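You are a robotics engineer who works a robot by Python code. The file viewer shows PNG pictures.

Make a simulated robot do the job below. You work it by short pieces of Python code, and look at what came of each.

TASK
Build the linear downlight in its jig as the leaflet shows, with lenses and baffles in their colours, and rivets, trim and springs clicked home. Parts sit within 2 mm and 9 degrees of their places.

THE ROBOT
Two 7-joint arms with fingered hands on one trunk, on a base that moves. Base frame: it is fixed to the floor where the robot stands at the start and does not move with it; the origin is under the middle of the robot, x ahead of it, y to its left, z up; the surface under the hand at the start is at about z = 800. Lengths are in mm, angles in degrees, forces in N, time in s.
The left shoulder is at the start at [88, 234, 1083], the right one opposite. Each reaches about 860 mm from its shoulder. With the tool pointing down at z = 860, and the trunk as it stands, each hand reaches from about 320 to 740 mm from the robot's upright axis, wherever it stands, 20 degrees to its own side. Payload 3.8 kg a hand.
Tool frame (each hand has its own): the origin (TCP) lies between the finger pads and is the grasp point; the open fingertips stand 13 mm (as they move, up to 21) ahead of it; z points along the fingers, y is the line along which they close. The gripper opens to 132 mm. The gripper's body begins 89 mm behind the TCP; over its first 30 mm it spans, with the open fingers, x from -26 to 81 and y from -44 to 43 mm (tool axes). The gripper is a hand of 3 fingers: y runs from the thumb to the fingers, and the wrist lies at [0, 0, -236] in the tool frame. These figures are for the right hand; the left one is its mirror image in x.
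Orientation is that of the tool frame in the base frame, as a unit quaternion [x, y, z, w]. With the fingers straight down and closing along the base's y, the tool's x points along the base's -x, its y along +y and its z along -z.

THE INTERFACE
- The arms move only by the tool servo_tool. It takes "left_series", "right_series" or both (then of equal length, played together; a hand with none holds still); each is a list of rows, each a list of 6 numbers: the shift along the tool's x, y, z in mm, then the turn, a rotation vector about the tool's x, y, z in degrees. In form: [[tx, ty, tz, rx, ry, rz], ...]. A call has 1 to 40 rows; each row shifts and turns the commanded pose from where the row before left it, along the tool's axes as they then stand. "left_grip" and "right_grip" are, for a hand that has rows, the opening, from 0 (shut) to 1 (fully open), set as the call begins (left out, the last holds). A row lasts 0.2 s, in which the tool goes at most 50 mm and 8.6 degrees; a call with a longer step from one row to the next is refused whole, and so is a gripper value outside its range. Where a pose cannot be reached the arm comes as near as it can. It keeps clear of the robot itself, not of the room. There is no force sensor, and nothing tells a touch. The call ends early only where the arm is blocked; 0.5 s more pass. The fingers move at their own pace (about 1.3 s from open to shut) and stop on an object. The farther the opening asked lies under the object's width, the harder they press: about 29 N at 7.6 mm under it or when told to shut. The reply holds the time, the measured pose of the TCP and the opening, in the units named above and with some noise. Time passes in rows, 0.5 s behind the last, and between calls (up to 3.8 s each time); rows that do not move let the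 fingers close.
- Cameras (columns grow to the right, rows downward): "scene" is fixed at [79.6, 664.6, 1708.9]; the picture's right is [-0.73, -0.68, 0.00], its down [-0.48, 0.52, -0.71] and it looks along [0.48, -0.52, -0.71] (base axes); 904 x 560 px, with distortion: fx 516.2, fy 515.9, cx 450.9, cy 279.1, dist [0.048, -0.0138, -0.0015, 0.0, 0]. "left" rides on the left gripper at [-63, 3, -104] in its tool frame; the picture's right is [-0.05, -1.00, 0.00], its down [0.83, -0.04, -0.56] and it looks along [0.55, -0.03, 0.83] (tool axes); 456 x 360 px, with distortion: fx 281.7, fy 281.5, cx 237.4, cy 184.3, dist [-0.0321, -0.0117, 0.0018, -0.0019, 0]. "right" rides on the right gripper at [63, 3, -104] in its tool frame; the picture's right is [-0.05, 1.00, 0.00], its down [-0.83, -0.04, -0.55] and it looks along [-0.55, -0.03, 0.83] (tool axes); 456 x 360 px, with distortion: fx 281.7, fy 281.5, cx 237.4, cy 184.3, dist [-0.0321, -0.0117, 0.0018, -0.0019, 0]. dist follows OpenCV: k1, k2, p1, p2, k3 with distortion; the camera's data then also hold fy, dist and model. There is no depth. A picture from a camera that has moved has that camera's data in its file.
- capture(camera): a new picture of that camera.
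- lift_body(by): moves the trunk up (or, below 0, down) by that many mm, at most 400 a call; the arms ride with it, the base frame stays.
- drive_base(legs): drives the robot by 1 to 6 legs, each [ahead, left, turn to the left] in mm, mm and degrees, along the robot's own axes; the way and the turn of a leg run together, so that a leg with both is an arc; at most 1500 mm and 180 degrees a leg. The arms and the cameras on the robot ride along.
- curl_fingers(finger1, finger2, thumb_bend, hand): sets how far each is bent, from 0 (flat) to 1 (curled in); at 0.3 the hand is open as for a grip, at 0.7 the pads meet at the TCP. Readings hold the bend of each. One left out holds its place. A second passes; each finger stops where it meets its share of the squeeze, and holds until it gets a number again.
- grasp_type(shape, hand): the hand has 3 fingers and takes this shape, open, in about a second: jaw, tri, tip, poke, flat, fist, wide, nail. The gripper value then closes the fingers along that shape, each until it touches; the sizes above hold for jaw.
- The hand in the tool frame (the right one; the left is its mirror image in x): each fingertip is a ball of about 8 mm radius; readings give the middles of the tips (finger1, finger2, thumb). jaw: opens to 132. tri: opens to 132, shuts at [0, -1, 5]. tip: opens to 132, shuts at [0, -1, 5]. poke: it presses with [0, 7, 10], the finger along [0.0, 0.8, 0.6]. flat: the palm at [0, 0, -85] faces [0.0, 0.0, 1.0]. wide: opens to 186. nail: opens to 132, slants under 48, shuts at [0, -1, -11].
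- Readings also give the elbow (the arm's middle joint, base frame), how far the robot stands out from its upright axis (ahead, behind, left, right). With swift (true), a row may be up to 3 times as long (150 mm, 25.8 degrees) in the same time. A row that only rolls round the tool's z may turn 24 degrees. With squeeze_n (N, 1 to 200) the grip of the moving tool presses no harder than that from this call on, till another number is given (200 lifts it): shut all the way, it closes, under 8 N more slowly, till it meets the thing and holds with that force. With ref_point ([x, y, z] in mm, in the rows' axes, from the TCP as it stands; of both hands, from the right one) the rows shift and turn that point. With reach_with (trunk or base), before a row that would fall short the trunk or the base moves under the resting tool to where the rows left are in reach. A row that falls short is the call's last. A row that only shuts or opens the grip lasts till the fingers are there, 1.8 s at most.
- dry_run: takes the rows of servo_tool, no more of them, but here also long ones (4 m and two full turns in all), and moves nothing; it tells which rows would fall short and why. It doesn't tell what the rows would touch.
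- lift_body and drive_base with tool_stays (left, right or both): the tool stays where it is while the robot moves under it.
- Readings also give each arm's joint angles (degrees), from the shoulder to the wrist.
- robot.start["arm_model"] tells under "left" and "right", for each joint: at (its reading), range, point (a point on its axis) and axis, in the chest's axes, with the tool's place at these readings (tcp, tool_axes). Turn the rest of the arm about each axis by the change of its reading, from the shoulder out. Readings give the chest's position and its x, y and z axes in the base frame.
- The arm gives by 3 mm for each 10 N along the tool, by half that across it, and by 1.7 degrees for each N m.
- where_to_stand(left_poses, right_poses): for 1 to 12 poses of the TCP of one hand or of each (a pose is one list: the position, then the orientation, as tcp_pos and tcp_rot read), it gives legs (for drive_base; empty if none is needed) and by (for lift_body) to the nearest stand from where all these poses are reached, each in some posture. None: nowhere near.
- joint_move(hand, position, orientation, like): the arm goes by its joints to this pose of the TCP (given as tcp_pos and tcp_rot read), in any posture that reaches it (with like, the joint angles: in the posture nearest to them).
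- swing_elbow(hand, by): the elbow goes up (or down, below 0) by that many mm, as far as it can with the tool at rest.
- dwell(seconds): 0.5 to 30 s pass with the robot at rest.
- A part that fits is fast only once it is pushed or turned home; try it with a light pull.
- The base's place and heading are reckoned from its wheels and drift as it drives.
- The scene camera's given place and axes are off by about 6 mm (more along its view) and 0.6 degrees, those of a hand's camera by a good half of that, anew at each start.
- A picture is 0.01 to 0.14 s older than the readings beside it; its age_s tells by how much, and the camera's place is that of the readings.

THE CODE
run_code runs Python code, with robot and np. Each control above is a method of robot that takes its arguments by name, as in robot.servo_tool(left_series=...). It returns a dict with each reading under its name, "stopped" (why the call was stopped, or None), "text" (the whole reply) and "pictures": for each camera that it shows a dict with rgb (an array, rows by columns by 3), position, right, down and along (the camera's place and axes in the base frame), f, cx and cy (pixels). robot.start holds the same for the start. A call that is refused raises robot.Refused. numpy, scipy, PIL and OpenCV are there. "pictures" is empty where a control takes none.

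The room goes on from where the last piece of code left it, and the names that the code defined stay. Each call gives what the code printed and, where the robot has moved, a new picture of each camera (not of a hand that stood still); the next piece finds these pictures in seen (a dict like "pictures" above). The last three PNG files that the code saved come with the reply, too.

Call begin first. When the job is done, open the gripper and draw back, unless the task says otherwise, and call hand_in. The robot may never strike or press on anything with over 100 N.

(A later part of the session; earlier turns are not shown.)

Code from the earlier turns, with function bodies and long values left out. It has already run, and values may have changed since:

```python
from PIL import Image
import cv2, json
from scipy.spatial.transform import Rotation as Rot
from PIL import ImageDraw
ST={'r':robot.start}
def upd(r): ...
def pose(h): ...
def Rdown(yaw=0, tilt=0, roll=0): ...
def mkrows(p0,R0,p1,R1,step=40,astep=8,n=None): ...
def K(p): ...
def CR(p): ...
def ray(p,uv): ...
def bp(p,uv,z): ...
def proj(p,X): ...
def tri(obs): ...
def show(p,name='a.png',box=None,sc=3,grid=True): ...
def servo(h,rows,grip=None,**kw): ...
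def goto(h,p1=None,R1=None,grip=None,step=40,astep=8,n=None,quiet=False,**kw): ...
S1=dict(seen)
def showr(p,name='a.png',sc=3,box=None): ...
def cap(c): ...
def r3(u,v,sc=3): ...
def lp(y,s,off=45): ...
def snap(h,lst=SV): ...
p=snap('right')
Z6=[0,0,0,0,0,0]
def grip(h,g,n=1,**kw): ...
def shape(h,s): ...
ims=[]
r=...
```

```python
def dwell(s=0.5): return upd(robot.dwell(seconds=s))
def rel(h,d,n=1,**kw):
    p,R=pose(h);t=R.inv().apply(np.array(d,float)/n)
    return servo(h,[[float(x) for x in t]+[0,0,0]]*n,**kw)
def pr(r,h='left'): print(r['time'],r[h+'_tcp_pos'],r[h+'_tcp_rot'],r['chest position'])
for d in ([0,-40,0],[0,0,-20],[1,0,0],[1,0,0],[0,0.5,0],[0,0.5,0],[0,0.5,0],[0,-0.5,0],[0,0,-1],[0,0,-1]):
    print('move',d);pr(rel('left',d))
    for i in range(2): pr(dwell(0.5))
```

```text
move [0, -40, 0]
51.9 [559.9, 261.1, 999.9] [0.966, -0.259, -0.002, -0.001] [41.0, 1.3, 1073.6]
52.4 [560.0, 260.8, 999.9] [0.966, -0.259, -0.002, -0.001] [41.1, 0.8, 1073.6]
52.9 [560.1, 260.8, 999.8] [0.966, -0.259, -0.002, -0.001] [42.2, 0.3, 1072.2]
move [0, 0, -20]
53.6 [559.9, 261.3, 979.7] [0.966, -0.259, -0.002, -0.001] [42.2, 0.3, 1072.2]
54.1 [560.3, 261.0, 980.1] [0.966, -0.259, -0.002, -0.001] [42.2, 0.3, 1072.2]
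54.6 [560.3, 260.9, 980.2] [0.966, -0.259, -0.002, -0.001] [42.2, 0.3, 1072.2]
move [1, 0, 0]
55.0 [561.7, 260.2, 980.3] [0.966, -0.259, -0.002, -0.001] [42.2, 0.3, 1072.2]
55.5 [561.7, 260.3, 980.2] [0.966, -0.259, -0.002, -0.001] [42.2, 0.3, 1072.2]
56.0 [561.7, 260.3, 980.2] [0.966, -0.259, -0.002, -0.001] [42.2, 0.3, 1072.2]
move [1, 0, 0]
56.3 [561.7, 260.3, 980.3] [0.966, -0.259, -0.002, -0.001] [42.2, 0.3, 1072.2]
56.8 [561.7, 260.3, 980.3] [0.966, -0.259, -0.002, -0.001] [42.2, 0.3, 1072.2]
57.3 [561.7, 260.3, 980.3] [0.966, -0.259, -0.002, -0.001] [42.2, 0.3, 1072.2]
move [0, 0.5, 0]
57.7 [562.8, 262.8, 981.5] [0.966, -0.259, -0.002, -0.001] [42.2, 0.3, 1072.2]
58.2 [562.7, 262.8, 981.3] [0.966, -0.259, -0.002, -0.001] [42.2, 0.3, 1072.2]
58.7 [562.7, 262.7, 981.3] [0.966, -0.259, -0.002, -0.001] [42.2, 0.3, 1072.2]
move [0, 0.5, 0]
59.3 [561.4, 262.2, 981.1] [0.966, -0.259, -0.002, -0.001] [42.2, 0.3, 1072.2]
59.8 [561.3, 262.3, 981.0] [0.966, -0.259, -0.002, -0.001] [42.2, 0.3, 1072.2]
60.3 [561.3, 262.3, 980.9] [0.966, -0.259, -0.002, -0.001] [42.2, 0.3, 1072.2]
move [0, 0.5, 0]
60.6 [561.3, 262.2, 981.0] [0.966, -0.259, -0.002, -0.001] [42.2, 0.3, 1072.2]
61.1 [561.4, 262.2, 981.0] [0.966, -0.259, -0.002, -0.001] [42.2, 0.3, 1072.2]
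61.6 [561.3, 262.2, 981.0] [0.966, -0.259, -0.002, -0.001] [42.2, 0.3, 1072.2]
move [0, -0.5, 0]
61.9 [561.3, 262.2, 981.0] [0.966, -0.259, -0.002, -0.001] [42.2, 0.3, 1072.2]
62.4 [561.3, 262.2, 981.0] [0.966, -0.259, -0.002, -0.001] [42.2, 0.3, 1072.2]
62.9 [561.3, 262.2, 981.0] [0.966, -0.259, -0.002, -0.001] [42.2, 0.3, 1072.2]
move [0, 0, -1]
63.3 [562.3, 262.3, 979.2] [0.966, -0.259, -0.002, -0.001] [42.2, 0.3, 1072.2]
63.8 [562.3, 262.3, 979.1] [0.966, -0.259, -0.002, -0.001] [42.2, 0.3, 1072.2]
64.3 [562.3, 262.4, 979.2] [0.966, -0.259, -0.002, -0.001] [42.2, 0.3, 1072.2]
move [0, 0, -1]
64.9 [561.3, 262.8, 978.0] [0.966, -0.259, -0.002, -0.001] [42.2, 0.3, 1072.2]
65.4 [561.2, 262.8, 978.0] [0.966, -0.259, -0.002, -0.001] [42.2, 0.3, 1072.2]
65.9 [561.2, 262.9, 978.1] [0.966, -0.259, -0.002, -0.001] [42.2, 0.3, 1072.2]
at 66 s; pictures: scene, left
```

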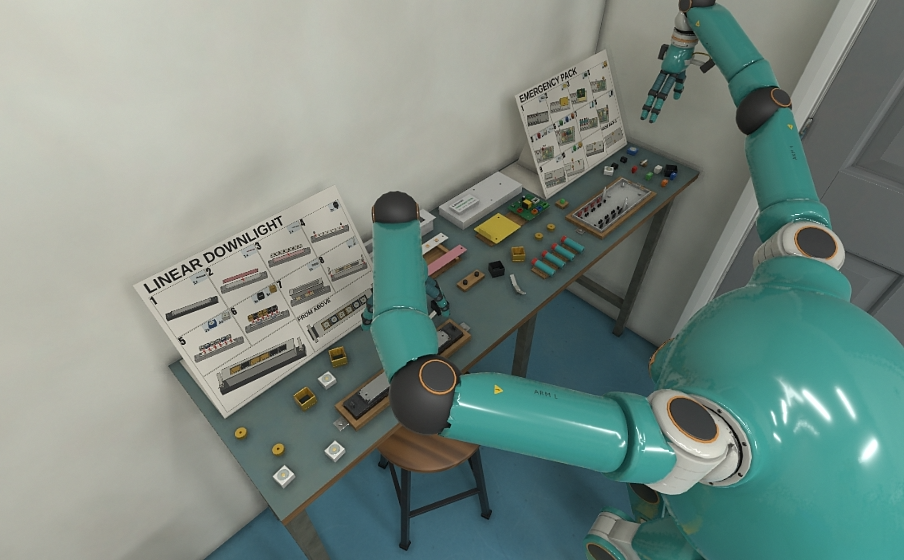

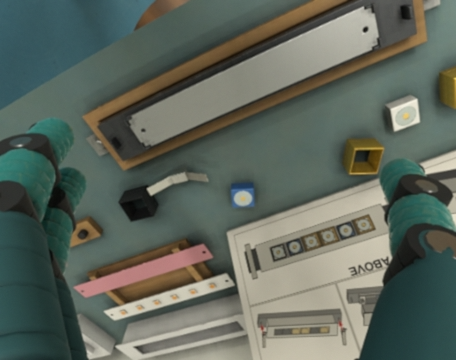

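```python
goto('left',[560,260,930],Rdown(180,0));dwell(1)
def gray(p): return cv2.cvtColor(p['rgb'],cv2.COLOR_RGB2GRAY).astype(np.float32)
p0=snap('left',[])
X=bp(p0,(237,110),820);print(X)
g0=gray(p0)
def shift(g0,g1,box):
    W=np.eye(2,3,dtype=np.float32);m=np.zeros(g0.shape,np.uint8);m[box[1]:box[3],box[0]:box[2]]=1
    cc,W=cv2.findTransformECC(g1,g0,W,cv2.MOTION_EUCLIDEAN,(3,100,1e-6),m,1)
    c=np.array([(box[0]+box[2])/2,(box[1]+box[3])/2,1])
    return -(W@c-c[:2])
box=(100,20,374,200)
cum=np.zeros(3)
for d in ([0,1,0],[0,1,0],[0,0.5,0],[0,0.5,0],[0,0.5,0],[0,.5,0],[0,-.3,0],[0,-.3,0],[0,-.3,0],[0,-.3,0],[0,-3,0],[0,2,0],[0,-2,0],[0,0,0],[0,2,0],[0,-2,0]):
    rel('left',d);dwell(0.5);p=snap('left',[]);cum+=d
    print(cum,'read',p['tcp'][0]-p0['tcp'][0],'cam',p['position']-p0['position'],'pred px',proj(p,X)-proj(p0,X),'cmd px',proj(p0,X-cum)-proj(p0,X),'seen px',shift(g0,gray(p),box))
```

```text
left at [560.1 259.5 930.6] err [ 0.1 -0.5  0.6] rot [ 0.34 -0.23  0.23] gap 131.2 t 67.0
[571.51 259.06 820.  ]
[0. 1. 0.] read [-1.2  1.  -1.1] cam [-0.4  1.7 -0.6] pred px [-2.41  0.58] cmd px [-1.29 -0.06] seen px [-0.98  0.95]
[0. 2. 0.] read [-0.1  0.9 -0.5] cam [-0.6  0.4  0.1] pred px [-0.88  0.65] cmd px [-2.57 -0.13] seen px [-1.72  0.  ]
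[0.  2.5 0. ] read [-0.3  3.  -1.9] cam [ 0.2  2.4 -0.1] pred px [-3.45 -0.25] cmd px [-3.22 -0.16] seen px [-3.31 -0.11]
[0. 3. 0.] read [-0.3  2.9 -1.9] cam [0.2 2.3 0. ] pred px [-3.31 -0.29] cmd px [-3.86 -0.19] seen px [-3.15 -0.14]
[0.  3.5 0. ] read [-0.3  2.9 -1.9] cam [0.2 2.3 0. ] pred px [-3.31 -0.29] cmd px [-4.51 -0.22] seen px [-3.14 -0.13]
[0. 4. 0.] read [-0.4  3.1 -1.4] cam [-0.2  4.  -0.2] pred px [-6.04 -0.36] cmd px [-5.15 -0.25] seen px [-4.11  0.79]
[0.  3.7 0. ] read [-0.4  3.  -1.4] cam [-0.2  3.9 -0.2] pred px [-5.92 -0.35] cmd px [-4.76 -0.23] seen px [-3.97  0.76]
[0.  3.4 0. ] read [-0.4  3.  -1.4] cam [-0.2  3.9 -0.1] pred px [-5.91 -0.42] cmd px [-4.38 -0.22] seen px [-3.95  0.74]
[0.  3.1 0. ] read [-0.5  1.7 -1.4] cam [-0.2  3.4 -0.3] pred px [-4.36 -0.4 ] cmd px [-3.99 -0.2 ] seen px [-2.97 -0.15]
[0.  2.8 0. ] read [-0.5  1.8 -1.4] cam [-0.2  3.5 -0.3] pred px [-4.51 -0.38] cmd px [-3.6  -0.18] seen px [-3.12 -0.12]
[ 0.  -0.2  0. ] read [-0.3 -1.9 -0.9] cam [-1.  -0.2 -0.4] pred px [-0.08  1.18] cmd px [0.26 0.01] seen px [0.1  0.09]
[0.  1.8 0. ] read [-1.3  1.4 -0.9] cam [-1.2  2.  -0.2] pred px [-2.87  1.27] cmd px [-2.32 -0.11] seen px [-2.55  0.9 ]
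[ 0.  -0.2  0. ] read [-1.2 -0.6 -0.4] cam [ 0.4 -0.1  1. ] pred px [-0.05 -1.1 ] cmd px [0.26 0.01] seen px [0.14 0.09]
[ 0.  -0.2  0. ] read [-1.2 -0.5 -0.4] cam [0.3 0.  1. ] pred px [-0.21 -0.98] cmd px [0.26 0.01] seen px [-0.13  0.13]
[0.  1.8 0. ] read [-0.1  2.  -2.8] cam [ 0.3  2.3 -1.5] pred px [-3.34 -0.3 ] cmd px [-2.32 -0.11] seen px [-2.12  0.64]
[ 0.  -0.2  0. ] read [-1.2 -1.1 -2.3] cam [-0.1 -1.2 -0.8] pred px [1.34 0.47] cmd px [0.26 0.01] seen px [0.08 0.92]
at 83 s; pictures: scene, left
```

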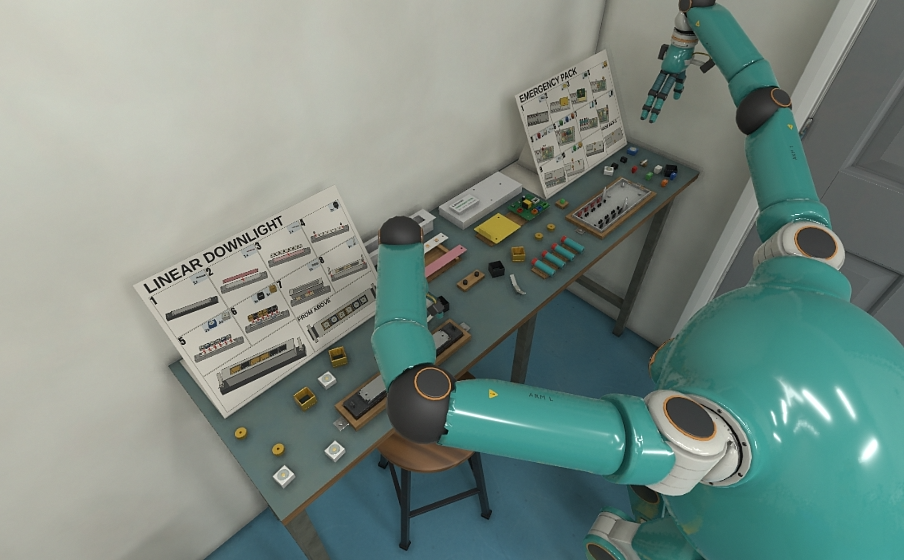

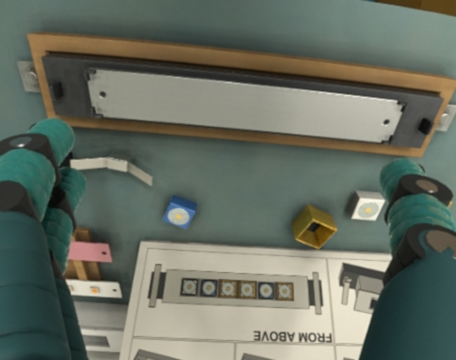

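```python
class Arm:
    def __init__(s,h): s.h=h; s.sync()
    def sync(s):
        s.p,s.R=pose(s.h); s.H=[(s.p.copy(),s.R,s.p.copy(),s.R)]
    def learn(s):
        q,Q=pose(s.h)
        if np.linalg.norm(q-s.p)>6 or np.degrees((Q*s.R.inv()).magnitude())>2:
            print('!! resync',s.h,q-s.p,np.degrees((Q*s.R.inv()).as_rotvec())); s.sync(); return
        if np.linalg.norm(s.H[-1][0]-s.p)<1.5: return
        s.H.append((s.p.copy(),s.R,q,Q)); s.H=s.H[-40:]
        c=np.mean([x[0] for x in s.H],0);A=[];b=[]
        for p,R,q,Q in s.H:
            d=p-c;S=np.array([[0,d[2],-d[1]],[-d[2],0,d[0]],[d[1],-d[0],0]])
            A.append(np.c_[np.eye(3),S]/0.7);b.append((q-p)/0.7)
            A.append(np.c_[np.zeros((3,3)),np.eye(3)]/0.0035);b.append((Q*R.inv()).as_rotvec()/0.0035)
        x=np.linalg.lstsq(np.vstack(A),np.concatenate(b),rcond=None)[0]
        G=Rot.from_rotvec(x[3:]);f=lambda p:c+x[:3]+G.apply(p-c)
        s.H=[(f(p),G*R,q,Q) for p,R,q,Q in s.H]; s.p=f(s.p);s.R=G*s.R
    def rows(s,rows,grip=None,learn=True,**kw):
        r=None
        for i in range(0,len(rows),40):
            rr=rows[i:i+40];a={s.h+'_series':rr}
            if grip is not None:a[s.h+'_grip']=float(grip)
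            a.update(kw);r=upd(getattr(robot,'servo_tool')(**a))
            for w in rr:
                s.p=s.p+s.R.apply(w[:3]);s.R=s.R*Rot.from_rotvec(np.radians(w[3:]))
            if r.get('stopped') or 'short' in r['text']:
                print('!!',[l for l in r['text'].split('\n') if 'short' in l or 'block' in l or 'stop' in l]); s.sync(); return r
        if learn: s.learn()
        return r
    def go(s,p1=None,R1=None,grip=None,step=40,astep=8,n=None,learn=True,q=False,**kw):
        p1=s.p if p1 is None else np.array(p1,float); R1=s.R if R1 is None else R1
        r=s.rows(mkrows(s.p,s.R,p1,R1,step,astep,n),grip,learn,**kw)
        if not q: s.rep()
        return r
    def by(s,d,**kw): return s.go(s.p+np.array(d,float),**kw)
    def rep(s):
        q,Q=pose(s.h);r=ST['r']
        print(s.h[0],'cmd',s.p,'meas-cmd',q-s.p,'rot',np.degrees((Q*s.R.inv()).as_rotvec()),'gap',r[s.h+'_finger_gap'],'t',r['time'])
    def grip(s,mm,n=1,**kw):
        r=s.rows([Z6]*n,min(1,max(0,mm/132)),learn=False,**kw)
        print('gap',r[s.h+'_finger_gap'],r[s.h+'_fingertips']);return r
    def snap(s,wait=0.5):
        if wait: dwell(wait)
        p=dict(robot.capture(camera=s.h)['pictures'][s.h]);p['meas']=pose(s.h);p['cmd']=(s.p.copy(),s.R);p['hand']=s.h;p['tips']=ST['r'][s.h+'_fingertips']
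        p['cam0']={k:p[k] for k in('position','right','down','along')}
        ALL.append(p);return p
    def dry(s,p1,R1,n=4):
        r=robot.dry_run(**{s.h+'_series':mkrows(s.p,s.R,p1,R1,n=n)});t=r['text'].split('\n')[0];return t
ALL=[]
L=Arm('left');Rr=Arm('right')
print(tri([(S1['scene'],(435,435)),(S1['left'],(130,55))]))
for yaw in (90,135,180,225,270,0):
    print(yaw,L.dry([575,260,900],Rdown(yaw),8))
print(ST['r']['text'])
def qq(R): return [float(x) for x in R.as_quat()]
for nm,ps in dict(trim=[[890,50,850]],jig=[[575,120,830],[575,400,830]],all=[[890,50,850],[575,120,830],[575,400,830],[560,565,810]]).items():
    print(nm,robot.where_to_stand(left_poses=[p+qq(Rdown(90)) for p in ps])['text'])
print(robot.where_to_stand(right_poses=[[670,-830,810]+qq(Rdown(0))])['text'])
```

```text
(array([516.11, 236.07, 595.52]), [array([ 3.9, -4.9]), array([ 7.8, -1.5])])
90 every row is in reach
135 every row is in reach
180 every row is in reach
225 every row is in reach
270 left hand would fall short: row 6, 7, 8 (row 6: joint 3, 7 at its end (1 is at the shoulder); short by 3.0 mm and 10.0 degrees; another posture of the arm reaches the last pose; with reach_with the robot looks for a place from which the rows are in reach)
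0 left hand would fall short: row 3, 4, 5, 6, 7, 8 (row 3: joint 3, 7 at its end (1 is at the shoulder); short by 2.0 mm and 10.0 degrees; another posture of the arm reaches the last pose; with reach_with the robot looks for a place from which the rows are in reach)
time: 82.5
left_tcp_pos: [560.9, 258.3, 929.2]
left_tcp_rot: [1.0, 0.001, 0.002, -0.003]
left_finger_gap: 131.2
left_shape: jaw
left_bend: [0.3, 0.3, 0.3]
left_fingertips: [[-12.7, 73.4, 4.1], [12.1, 73.7, 4.4], [-0.4, -74.4, 3.5]]
left_joint angles: [120.5, 73.0, -83.5, 90.1, -76.4, 89.9, 133.4]
left_elbow: [324.9, 439.0, 1162.1]
right_tcp_pos: [518.9, -599.6, 1080.9]
right_tcp_rot: [0.0, 1.0, 0.0, 0.0]
right_finger_gap: 131.7
right_shape: jaw
right_bend: [0.3, 0.3, 0.3]
right_fingertips: [[12.2, 74.0, 5.0], [-11.7, 74.1, 4.7], [0.6, -75.1, 4.0]]
right_joint angles: [128.8, 82.5, -75.8, 32.5, -94.5, 114.7, 68.0]
right_elbow: [280.9, -468.5, 1195.5]
trunk travel left (down, up): [-370.0, 111.0]
robot x, y, heading: [1.6, 1.1, 0.2]
stands out: [612.0, 280.0, 515.0, 685.0]
chest position: [42.2, 0.3, 1072.2]
chest axes: [[0.8916, 0.0, -0.4529], [0.0, 1.0, 0.0], [0.4529, 0.0, 0.8916]]
trim legs: [[300.0, -375.0, 0.0], [0.0, 0.0, -15.0]]
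by: 0.0
jig legs: [[75.0, 0.0, 0.0]]
by: 0.0
all legs: [[150.0, -75.0, 0.0], [0.0, 0.0, -30.0]]
by: 0.0
legs: [[225.0, -300.0, 0.0]]
by: 0.0
at 83 s; pictures: scene
```

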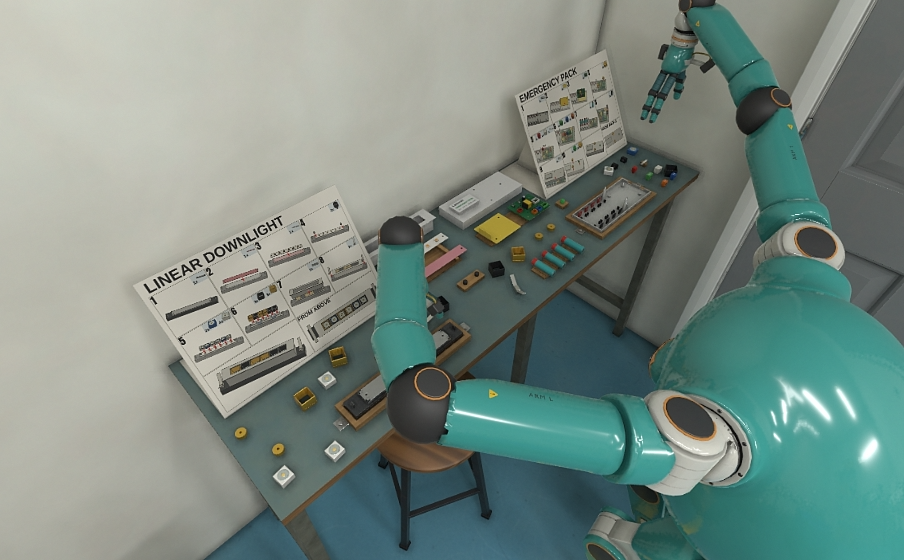

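```python
CAL=[]
views=[([600,180,900],Rdown(180,0)),([600,340,900],Rdown(190,-15)),([600,370,880],Rdown(135,0,10)),([590,400,880],Rdown(90,0)),([590,330,900],Rdown(90,-20)),
([590,250,880],Rdown(90,10,-10)),([590,160,870],Rdown(90,0)),([600,180,880],Rdown(45,-10)),([610,200,900],Rdown(0,-10)),([610,350,900],Rdown(0,-5,10)),([590,330,890],Rdown(-60,0)),([590,170,890],Rdown(-90,-10)),([590,260,950],Rdown(-90,-20))]
for p,R in views:
    t=L.dry(p,R)
    if not t.startswith('every'): print('skip',p,t);continue
    L.go(p,R);CAL.append(L.snap())
def sheet(ps,name,cols=3,f=None):
    ims=[(f(p) if f else p['rgb']) for p in ps]
    while len(ims)%cols: ims.append(np.zeros_like(ims[0]))
    Image.fromarray(np.vstack([np.hstack(ims[i:i+cols]) for i in range(0,len(ims),cols)])).save(name)
sheet(CAL,'a.png')
```

```text
l cmd [599.76 180.24 900.72] meas-cmd [-0.16  0.26  0.78] rot [0.04 0.19 0.  ] gap 131.2 t 83.6
l cmd [599.76 339.69 899.66] meas-cmd [ 0.04 -0.59  0.14] rot [-0.41  0.04  0.27] gap 131.2 t 85.4
l cmd [599.97 370.12 879.95] meas-cmd [-0.17  0.28 -0.45] rot [ 0.23 -0.05 -0.07] gap 131.2 t 87.9
l cmd [590.06 400.31 880.04] meas-cmd [0.14 1.29 0.46] rot [-0.29 -0.13  0.  ] gap 131.2 t 90.0
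l cmd [590.23 329.95 899.92] meas-cmd [ 1.17 -0.25 -0.32] rot [-0.18  0.05  0.09] gap 131.2 t 91.5
l cmd [590.25 250.01 880.08] meas-cmd [1.65 0.09 0.42] rot [-0.03  0.29 -0.2 ] gap 131.2 t 93.1
l cmd [589.73 159.91 870.25] meas-cmd [-0.93 -0.51  0.85] rot [-0.19 -0.08 -0.27] gap 131.2 t 94.7
l cmd [599.99 180.16 880.04] meas-cmd [0.11 1.24 0.56] rot [ 0.19  0.03 -0.13] gap 131.2 t 96.8
l cmd [610.09 200.04 900.01] meas-cmd [0.71 0.36 0.19] rot [ 0.21 -0.19  0.01] gap 131.2 t 98.8
l cmd [610.07 349.95 900.06] meas-cmd [ 0.83 -0.55  0.74] rot [-0.22 -0.04  0.19] gap 131.5 t 100.7
l cmd [589.95 329.96 890.01] meas-cmd [-0.55 -0.46  0.09] rot [ 0.04 -0.14 -0.  ] gap 131.5 t 103.1
l cmd [590.07 169.88 889.99] meas-cmd [ 0.53 -1.48  0.31] rot [0.33 0.08 0.06] gap 131.5 t 104.8
l cmd [589.98 259.91 949.99] meas-cmd [-0.28 -1.11 -0.09] rot [-0.05  0.   -0.  ] gap 131.5 t 106.3
at 107 s; pictures: scene, left, a.png
```

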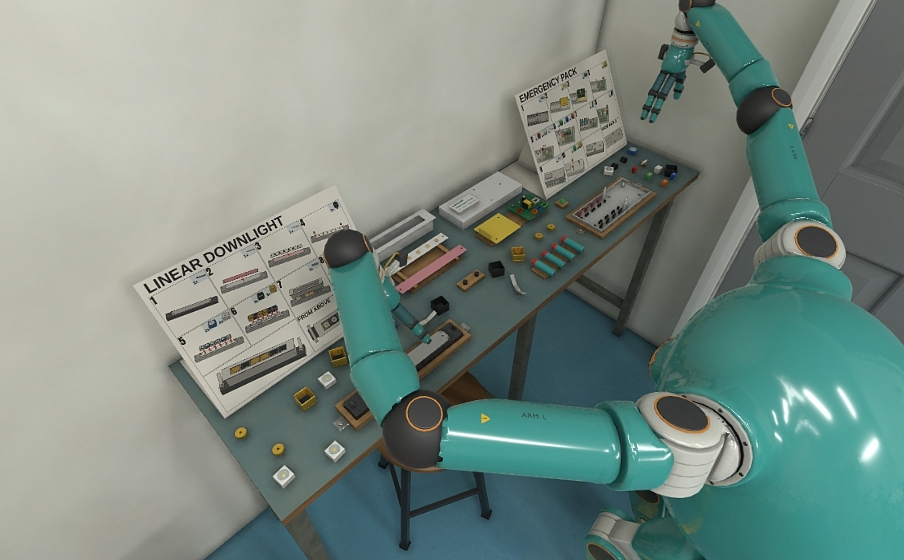

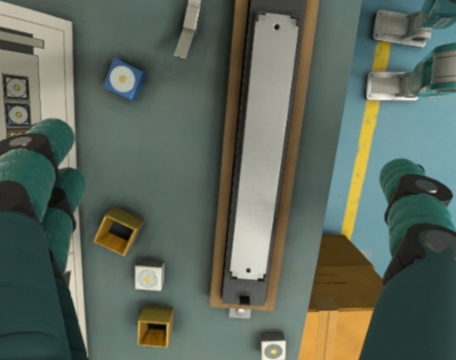

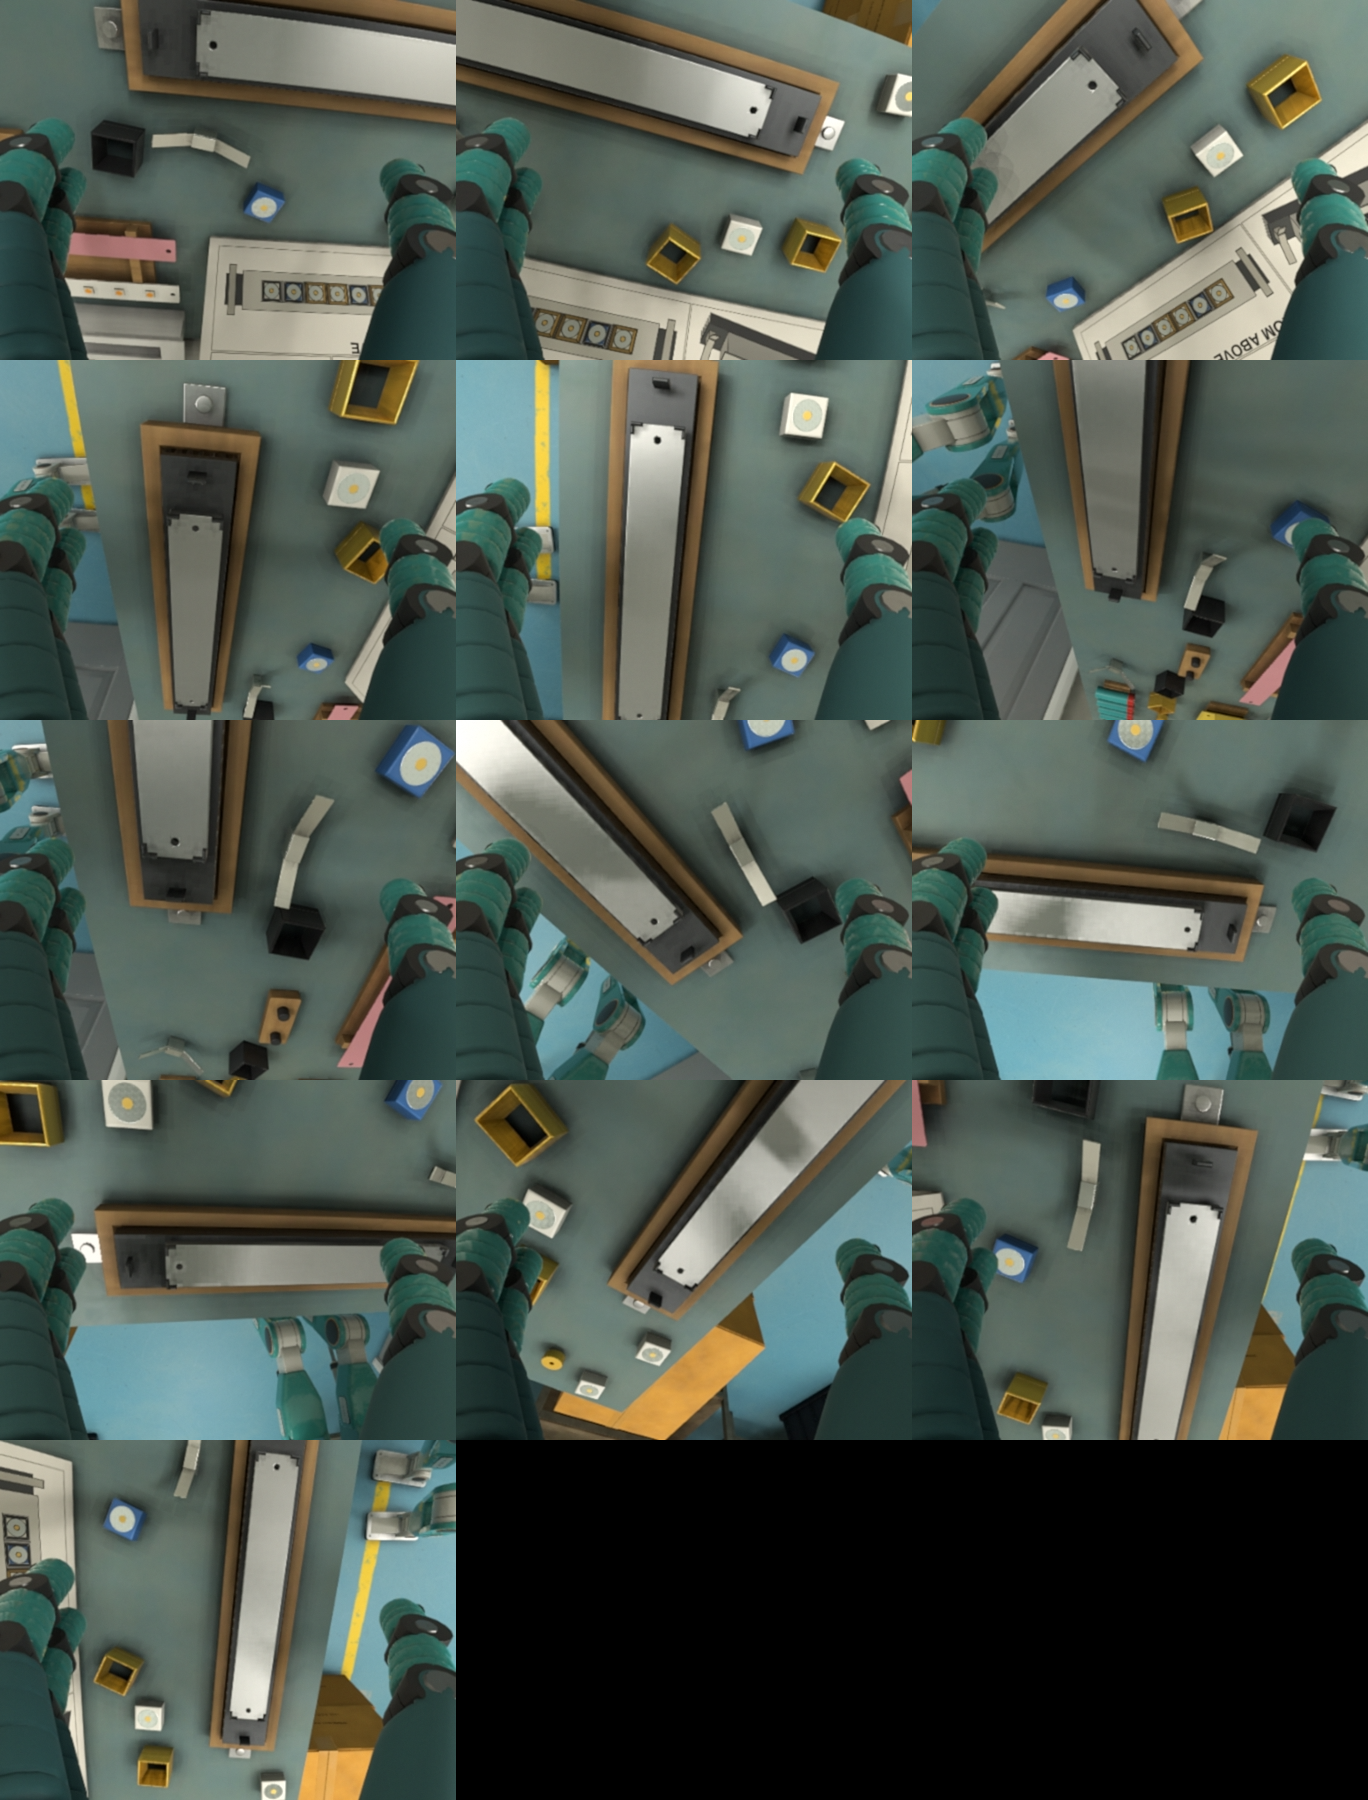

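```python
from scipy.optimize import least_squares
from scipy import ndimage as ndi
def blob(p,uv,kind,rad=6,it=3):
    im=p['rgb'].astype(float)
    if kind=='dark': s=-im.mean(2)
    elif kind=='bright': s=im.mean(2)
    elif kind=='yellow': s=(im[...,0]+im[...,1])/2-im[...,2]
    elif kind=='orange': s=im[...,0]-im[...,2]
    u,v=uv
    yy,xx=np.mgrid[:im.shape[0],:im.shape[1]]
    for i in range(it):
        m=(xx-u)**2+(yy-v)**2<=rad**2
        if m.sum()<5: return None
        ring=m&((xx-u)**2+(yy-v)**2>(rad-1.5)**2)
        bg=np.median(s[ring]);pk=s[m].max()
        w=np.clip(s-(bg+0.35*(pk-bg)),0,None)*m
        if w.sum()==0:return None
        u=(w*xx).sum()/w.sum();v=(w*yy).sum()/w.sum()
    return np.array([u,v])
man={0:dict(hR=(213,44),blue=(263,207)),1:dict(hL=(297,110),white=(285,239)),2:dict(hL=(180,85),white=(308,156),blue=(154,300)),3:dict(hL=(195,168),white=(353,129),blue=(317,304)),
4:dict(hL=(201,80),white=(351,55),blue=(339,299)),5:dict(hR=(203,208)),6:dict(hR=(174,121),blue=(420,44)),7:dict(hR=(198,201)),8:dict(hR=(275,209),blue=(223,10)),9:dict(hL=(179,187),white=(127,24),blue=(420,19)),
10:dict(hL=(224,191),white=(85,135)),11:dict(hR=(281,139),blue=(97,183)),12:dict(hR=(276,27),hL=(248,270),blue=(122,79),white=(148,279))}
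obs=[]
for i,d in man.items():
    for k,uv in d.items():
        b=blob(CAL[i],uv,'dark' if k[0]=='h' else 'yellow',7 if k[0]=='h' else 8);obs.append((i,k,b))
        if np.linalg.norm(b-uv)>1.8: print(i,k,uv,b)
# nominal mount from the start data
def mount0(h):
    p=robot.start['pictures'][h]
    ms=[(q['meas'][1].inv().apply(q['cam0']['position']-q['meas'][0]),q['meas'][1].inv()*Rot.from_matrix(CR(q['cam0']).T)) for q in ALL if q['hand']==h]
    return np.mean([m[0] for m in ms],0),Rot.concatenate([m[1] for m in ms]).mean()
t0,Q0=mount0('left');print(t0,Q0.as_matrix().T)
def camfrom(p,tp,tR,mt):
    q=dict(p);M=(tR*mt[1]).as_matrix().T
    q['position']=tp+tR.apply(mt[0]);q['right'],q['down'],q['along']=M;return q
def bundle(views,obs,t0,Q0,sp=0.4,sr=0.08,spx=0.3):
    names=sorted({o[1] for o in obs});n=len(views)
    X0=[tri([(views[i],b) for i,k,b in obs if k==nm])[0] for nm in names]
    def un(x):
        mt=(t0+x[:3],Q0*Rot.from_rotvec(np.radians(x[3:6])))
        d=x[6:6+6*n].reshape(n,6);X=dict(zip(names,x[6+6*n:].reshape(-1,3)))
        cams=[camfrom(v,v['cmd'][0]+d[i,:3],Rot.from_rotvec(np.radians(d[i,3:]))*v['cmd'][1],mt) for i,v in enumerate(views)]
        return mt,d,X,cams
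    def f(x):
        mt,d,X,cams=un(x)
        return np.concatenate([np.concatenate([(proj(cams[i],X[k])-b)/spx for i,k,b in obs]),(d[:,:3]/sp).ravel(),(d[:,3:]/sr).ravel(),x[:3]/4,x[3:6]/0.5])
    s=least_squares(f,np.concatenate([np.zeros(6+6*n),np.ravel(X0)]),loss='soft_l1',f_scale=2)
    mt,d,X,cams=un(s.x);sd=np.sqrt(np.diag(np.linalg.inv(s.jac.T@s.jac)))
    print('mount d',s.x[:6],'sd',sd[:6]);print('px rms',np.sqrt(np.mean((s.fun[:2*len(obs)]*spx)**2)),'pose rms',d.std(0))
    for j,k in enumerate(names):print(k,X[k],sd[6+6*n+3*j:9+6*n+3*j])
    return mt,d,X,cams
MT={}
MT['left'],d,XF,CALc=bundle(CAL,obs,t0,Q0)
print(d)
```

```text
9 blue (420, 19) [420.14  11.94]
[ -62.79    2.71 -102.75] [[-0.05 -1.   -0.  ]
 [ 0.83 -0.04 -0.56]
 [ 0.55 -0.03  0.83]]
mount d [ 0.45 -1.51  2.05 -0.01  0.25 -0.11] sd [0.38 0.38 0.96 0.1  0.1  0.11]
px rms 0.12542535690979736 pose rms [0.48 0.28 0.26 0.04 0.03 0.03]
blue [683.79 209.82 814.91] [0.29 0.26 0.95]
hL [568.81 374.16 832.44] [0.23 0.23 0.92]
hR [559.18 167.45 832.44] [0.25 0.24 0.92]
white [666.75 397.99 814.9 ] [0.33 0.3  0.93]
[[ 0.28  0.13 -0.05  0.   -0.01  0.  ]
 [-0.1  -0.25 -0.13 -0.02  0.02 -0.03]
 [ 0.05  0.22 -0.32  0.07  0.02  0.01]
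 [ 0.39 -0.13  0.29 -0.08 -0.06  0.  ]
 [-0.68 -0.45 -0.59 -0.03  0.06  0.01]
 [ 0.29 -0.36  0.31 -0.03 -0.    0.02]
 [-0.26 -0.07  0.07 -0.   -0.01 -0.06]
 [-0.04  0.1  -0.01  0.    0.   -0.  ]
 [ 0.66  0.58 -0.3   0.04 -0.04  0.05]
 [ 0.64  0.34  0.21  0.03 -0.04  0.04]
 [-0.04  0.06  0.17  0.01 -0.01  0.01]
 [-1.07 -0.23  0.04 -0.01  0.03  0.01]
 [-0.4   0.09  0.2   0.02  0.03 -0.01]]
at 107 s; pictures: none, as the robot has not moved
```

```python
def tiles(items,name,sc=6,cols=2):
    ims=[]
    for it in items:
        p,box=it[:2]
        show(p,'_t.png',box,sc);im=Image.open('_t.png').copy()
        if len(it)>2:
            d=ImageDraw.Draw(im)
            for poly in it[2]:
                uv=(proj(p,np.array(poly,float).reshape(-1,3))-box[:2]+.5)*sc
                if len(uv)==1: d.ellipse([uv[0,0]-2,uv[0,1]-2,uv[0,0]+2,uv[0,1]+2],fill=(255,0,255))
                else: d.line([tuple(x) for x in uv],fill=(255,0,255),width=1)
        ims.append(im)
    w=max(i.size[0] for i in ims);h=max(i.size[1] for i in ims);rws=(len(ims)+cols-1)//cols
    o=Image.new('RGB',(w*min(cols,len(ims)),h*rws))
    for i,im in enumerate(ims):o.paste(im,(w*(i%cols),h*(i//cols)))
    import os;os.remove('_t.png');o.save(name)
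def bx(p,X,w=60,h=None):
    h=h or w;u,v=proj(p,X);return (int(u-w),int(v-h),int(u+w),int(v+h))
tiles([(CALc[i],bx(CALc[i],XF['hL']+[0,15,0])) for i in (2,3,9,10)],'a.png')
tiles([(CALc[i],bx(CALc[i],XF['hR']+[0,-15,0])) for i in (0,6,7,11)],'b.png')
tiles([(CALc[i],bx(CALc[i],[635,160,812])) for i in (0,6,8,5)],'c.png')
```

```text
at 107 s; pictures: a.png, b.png, c.png
```

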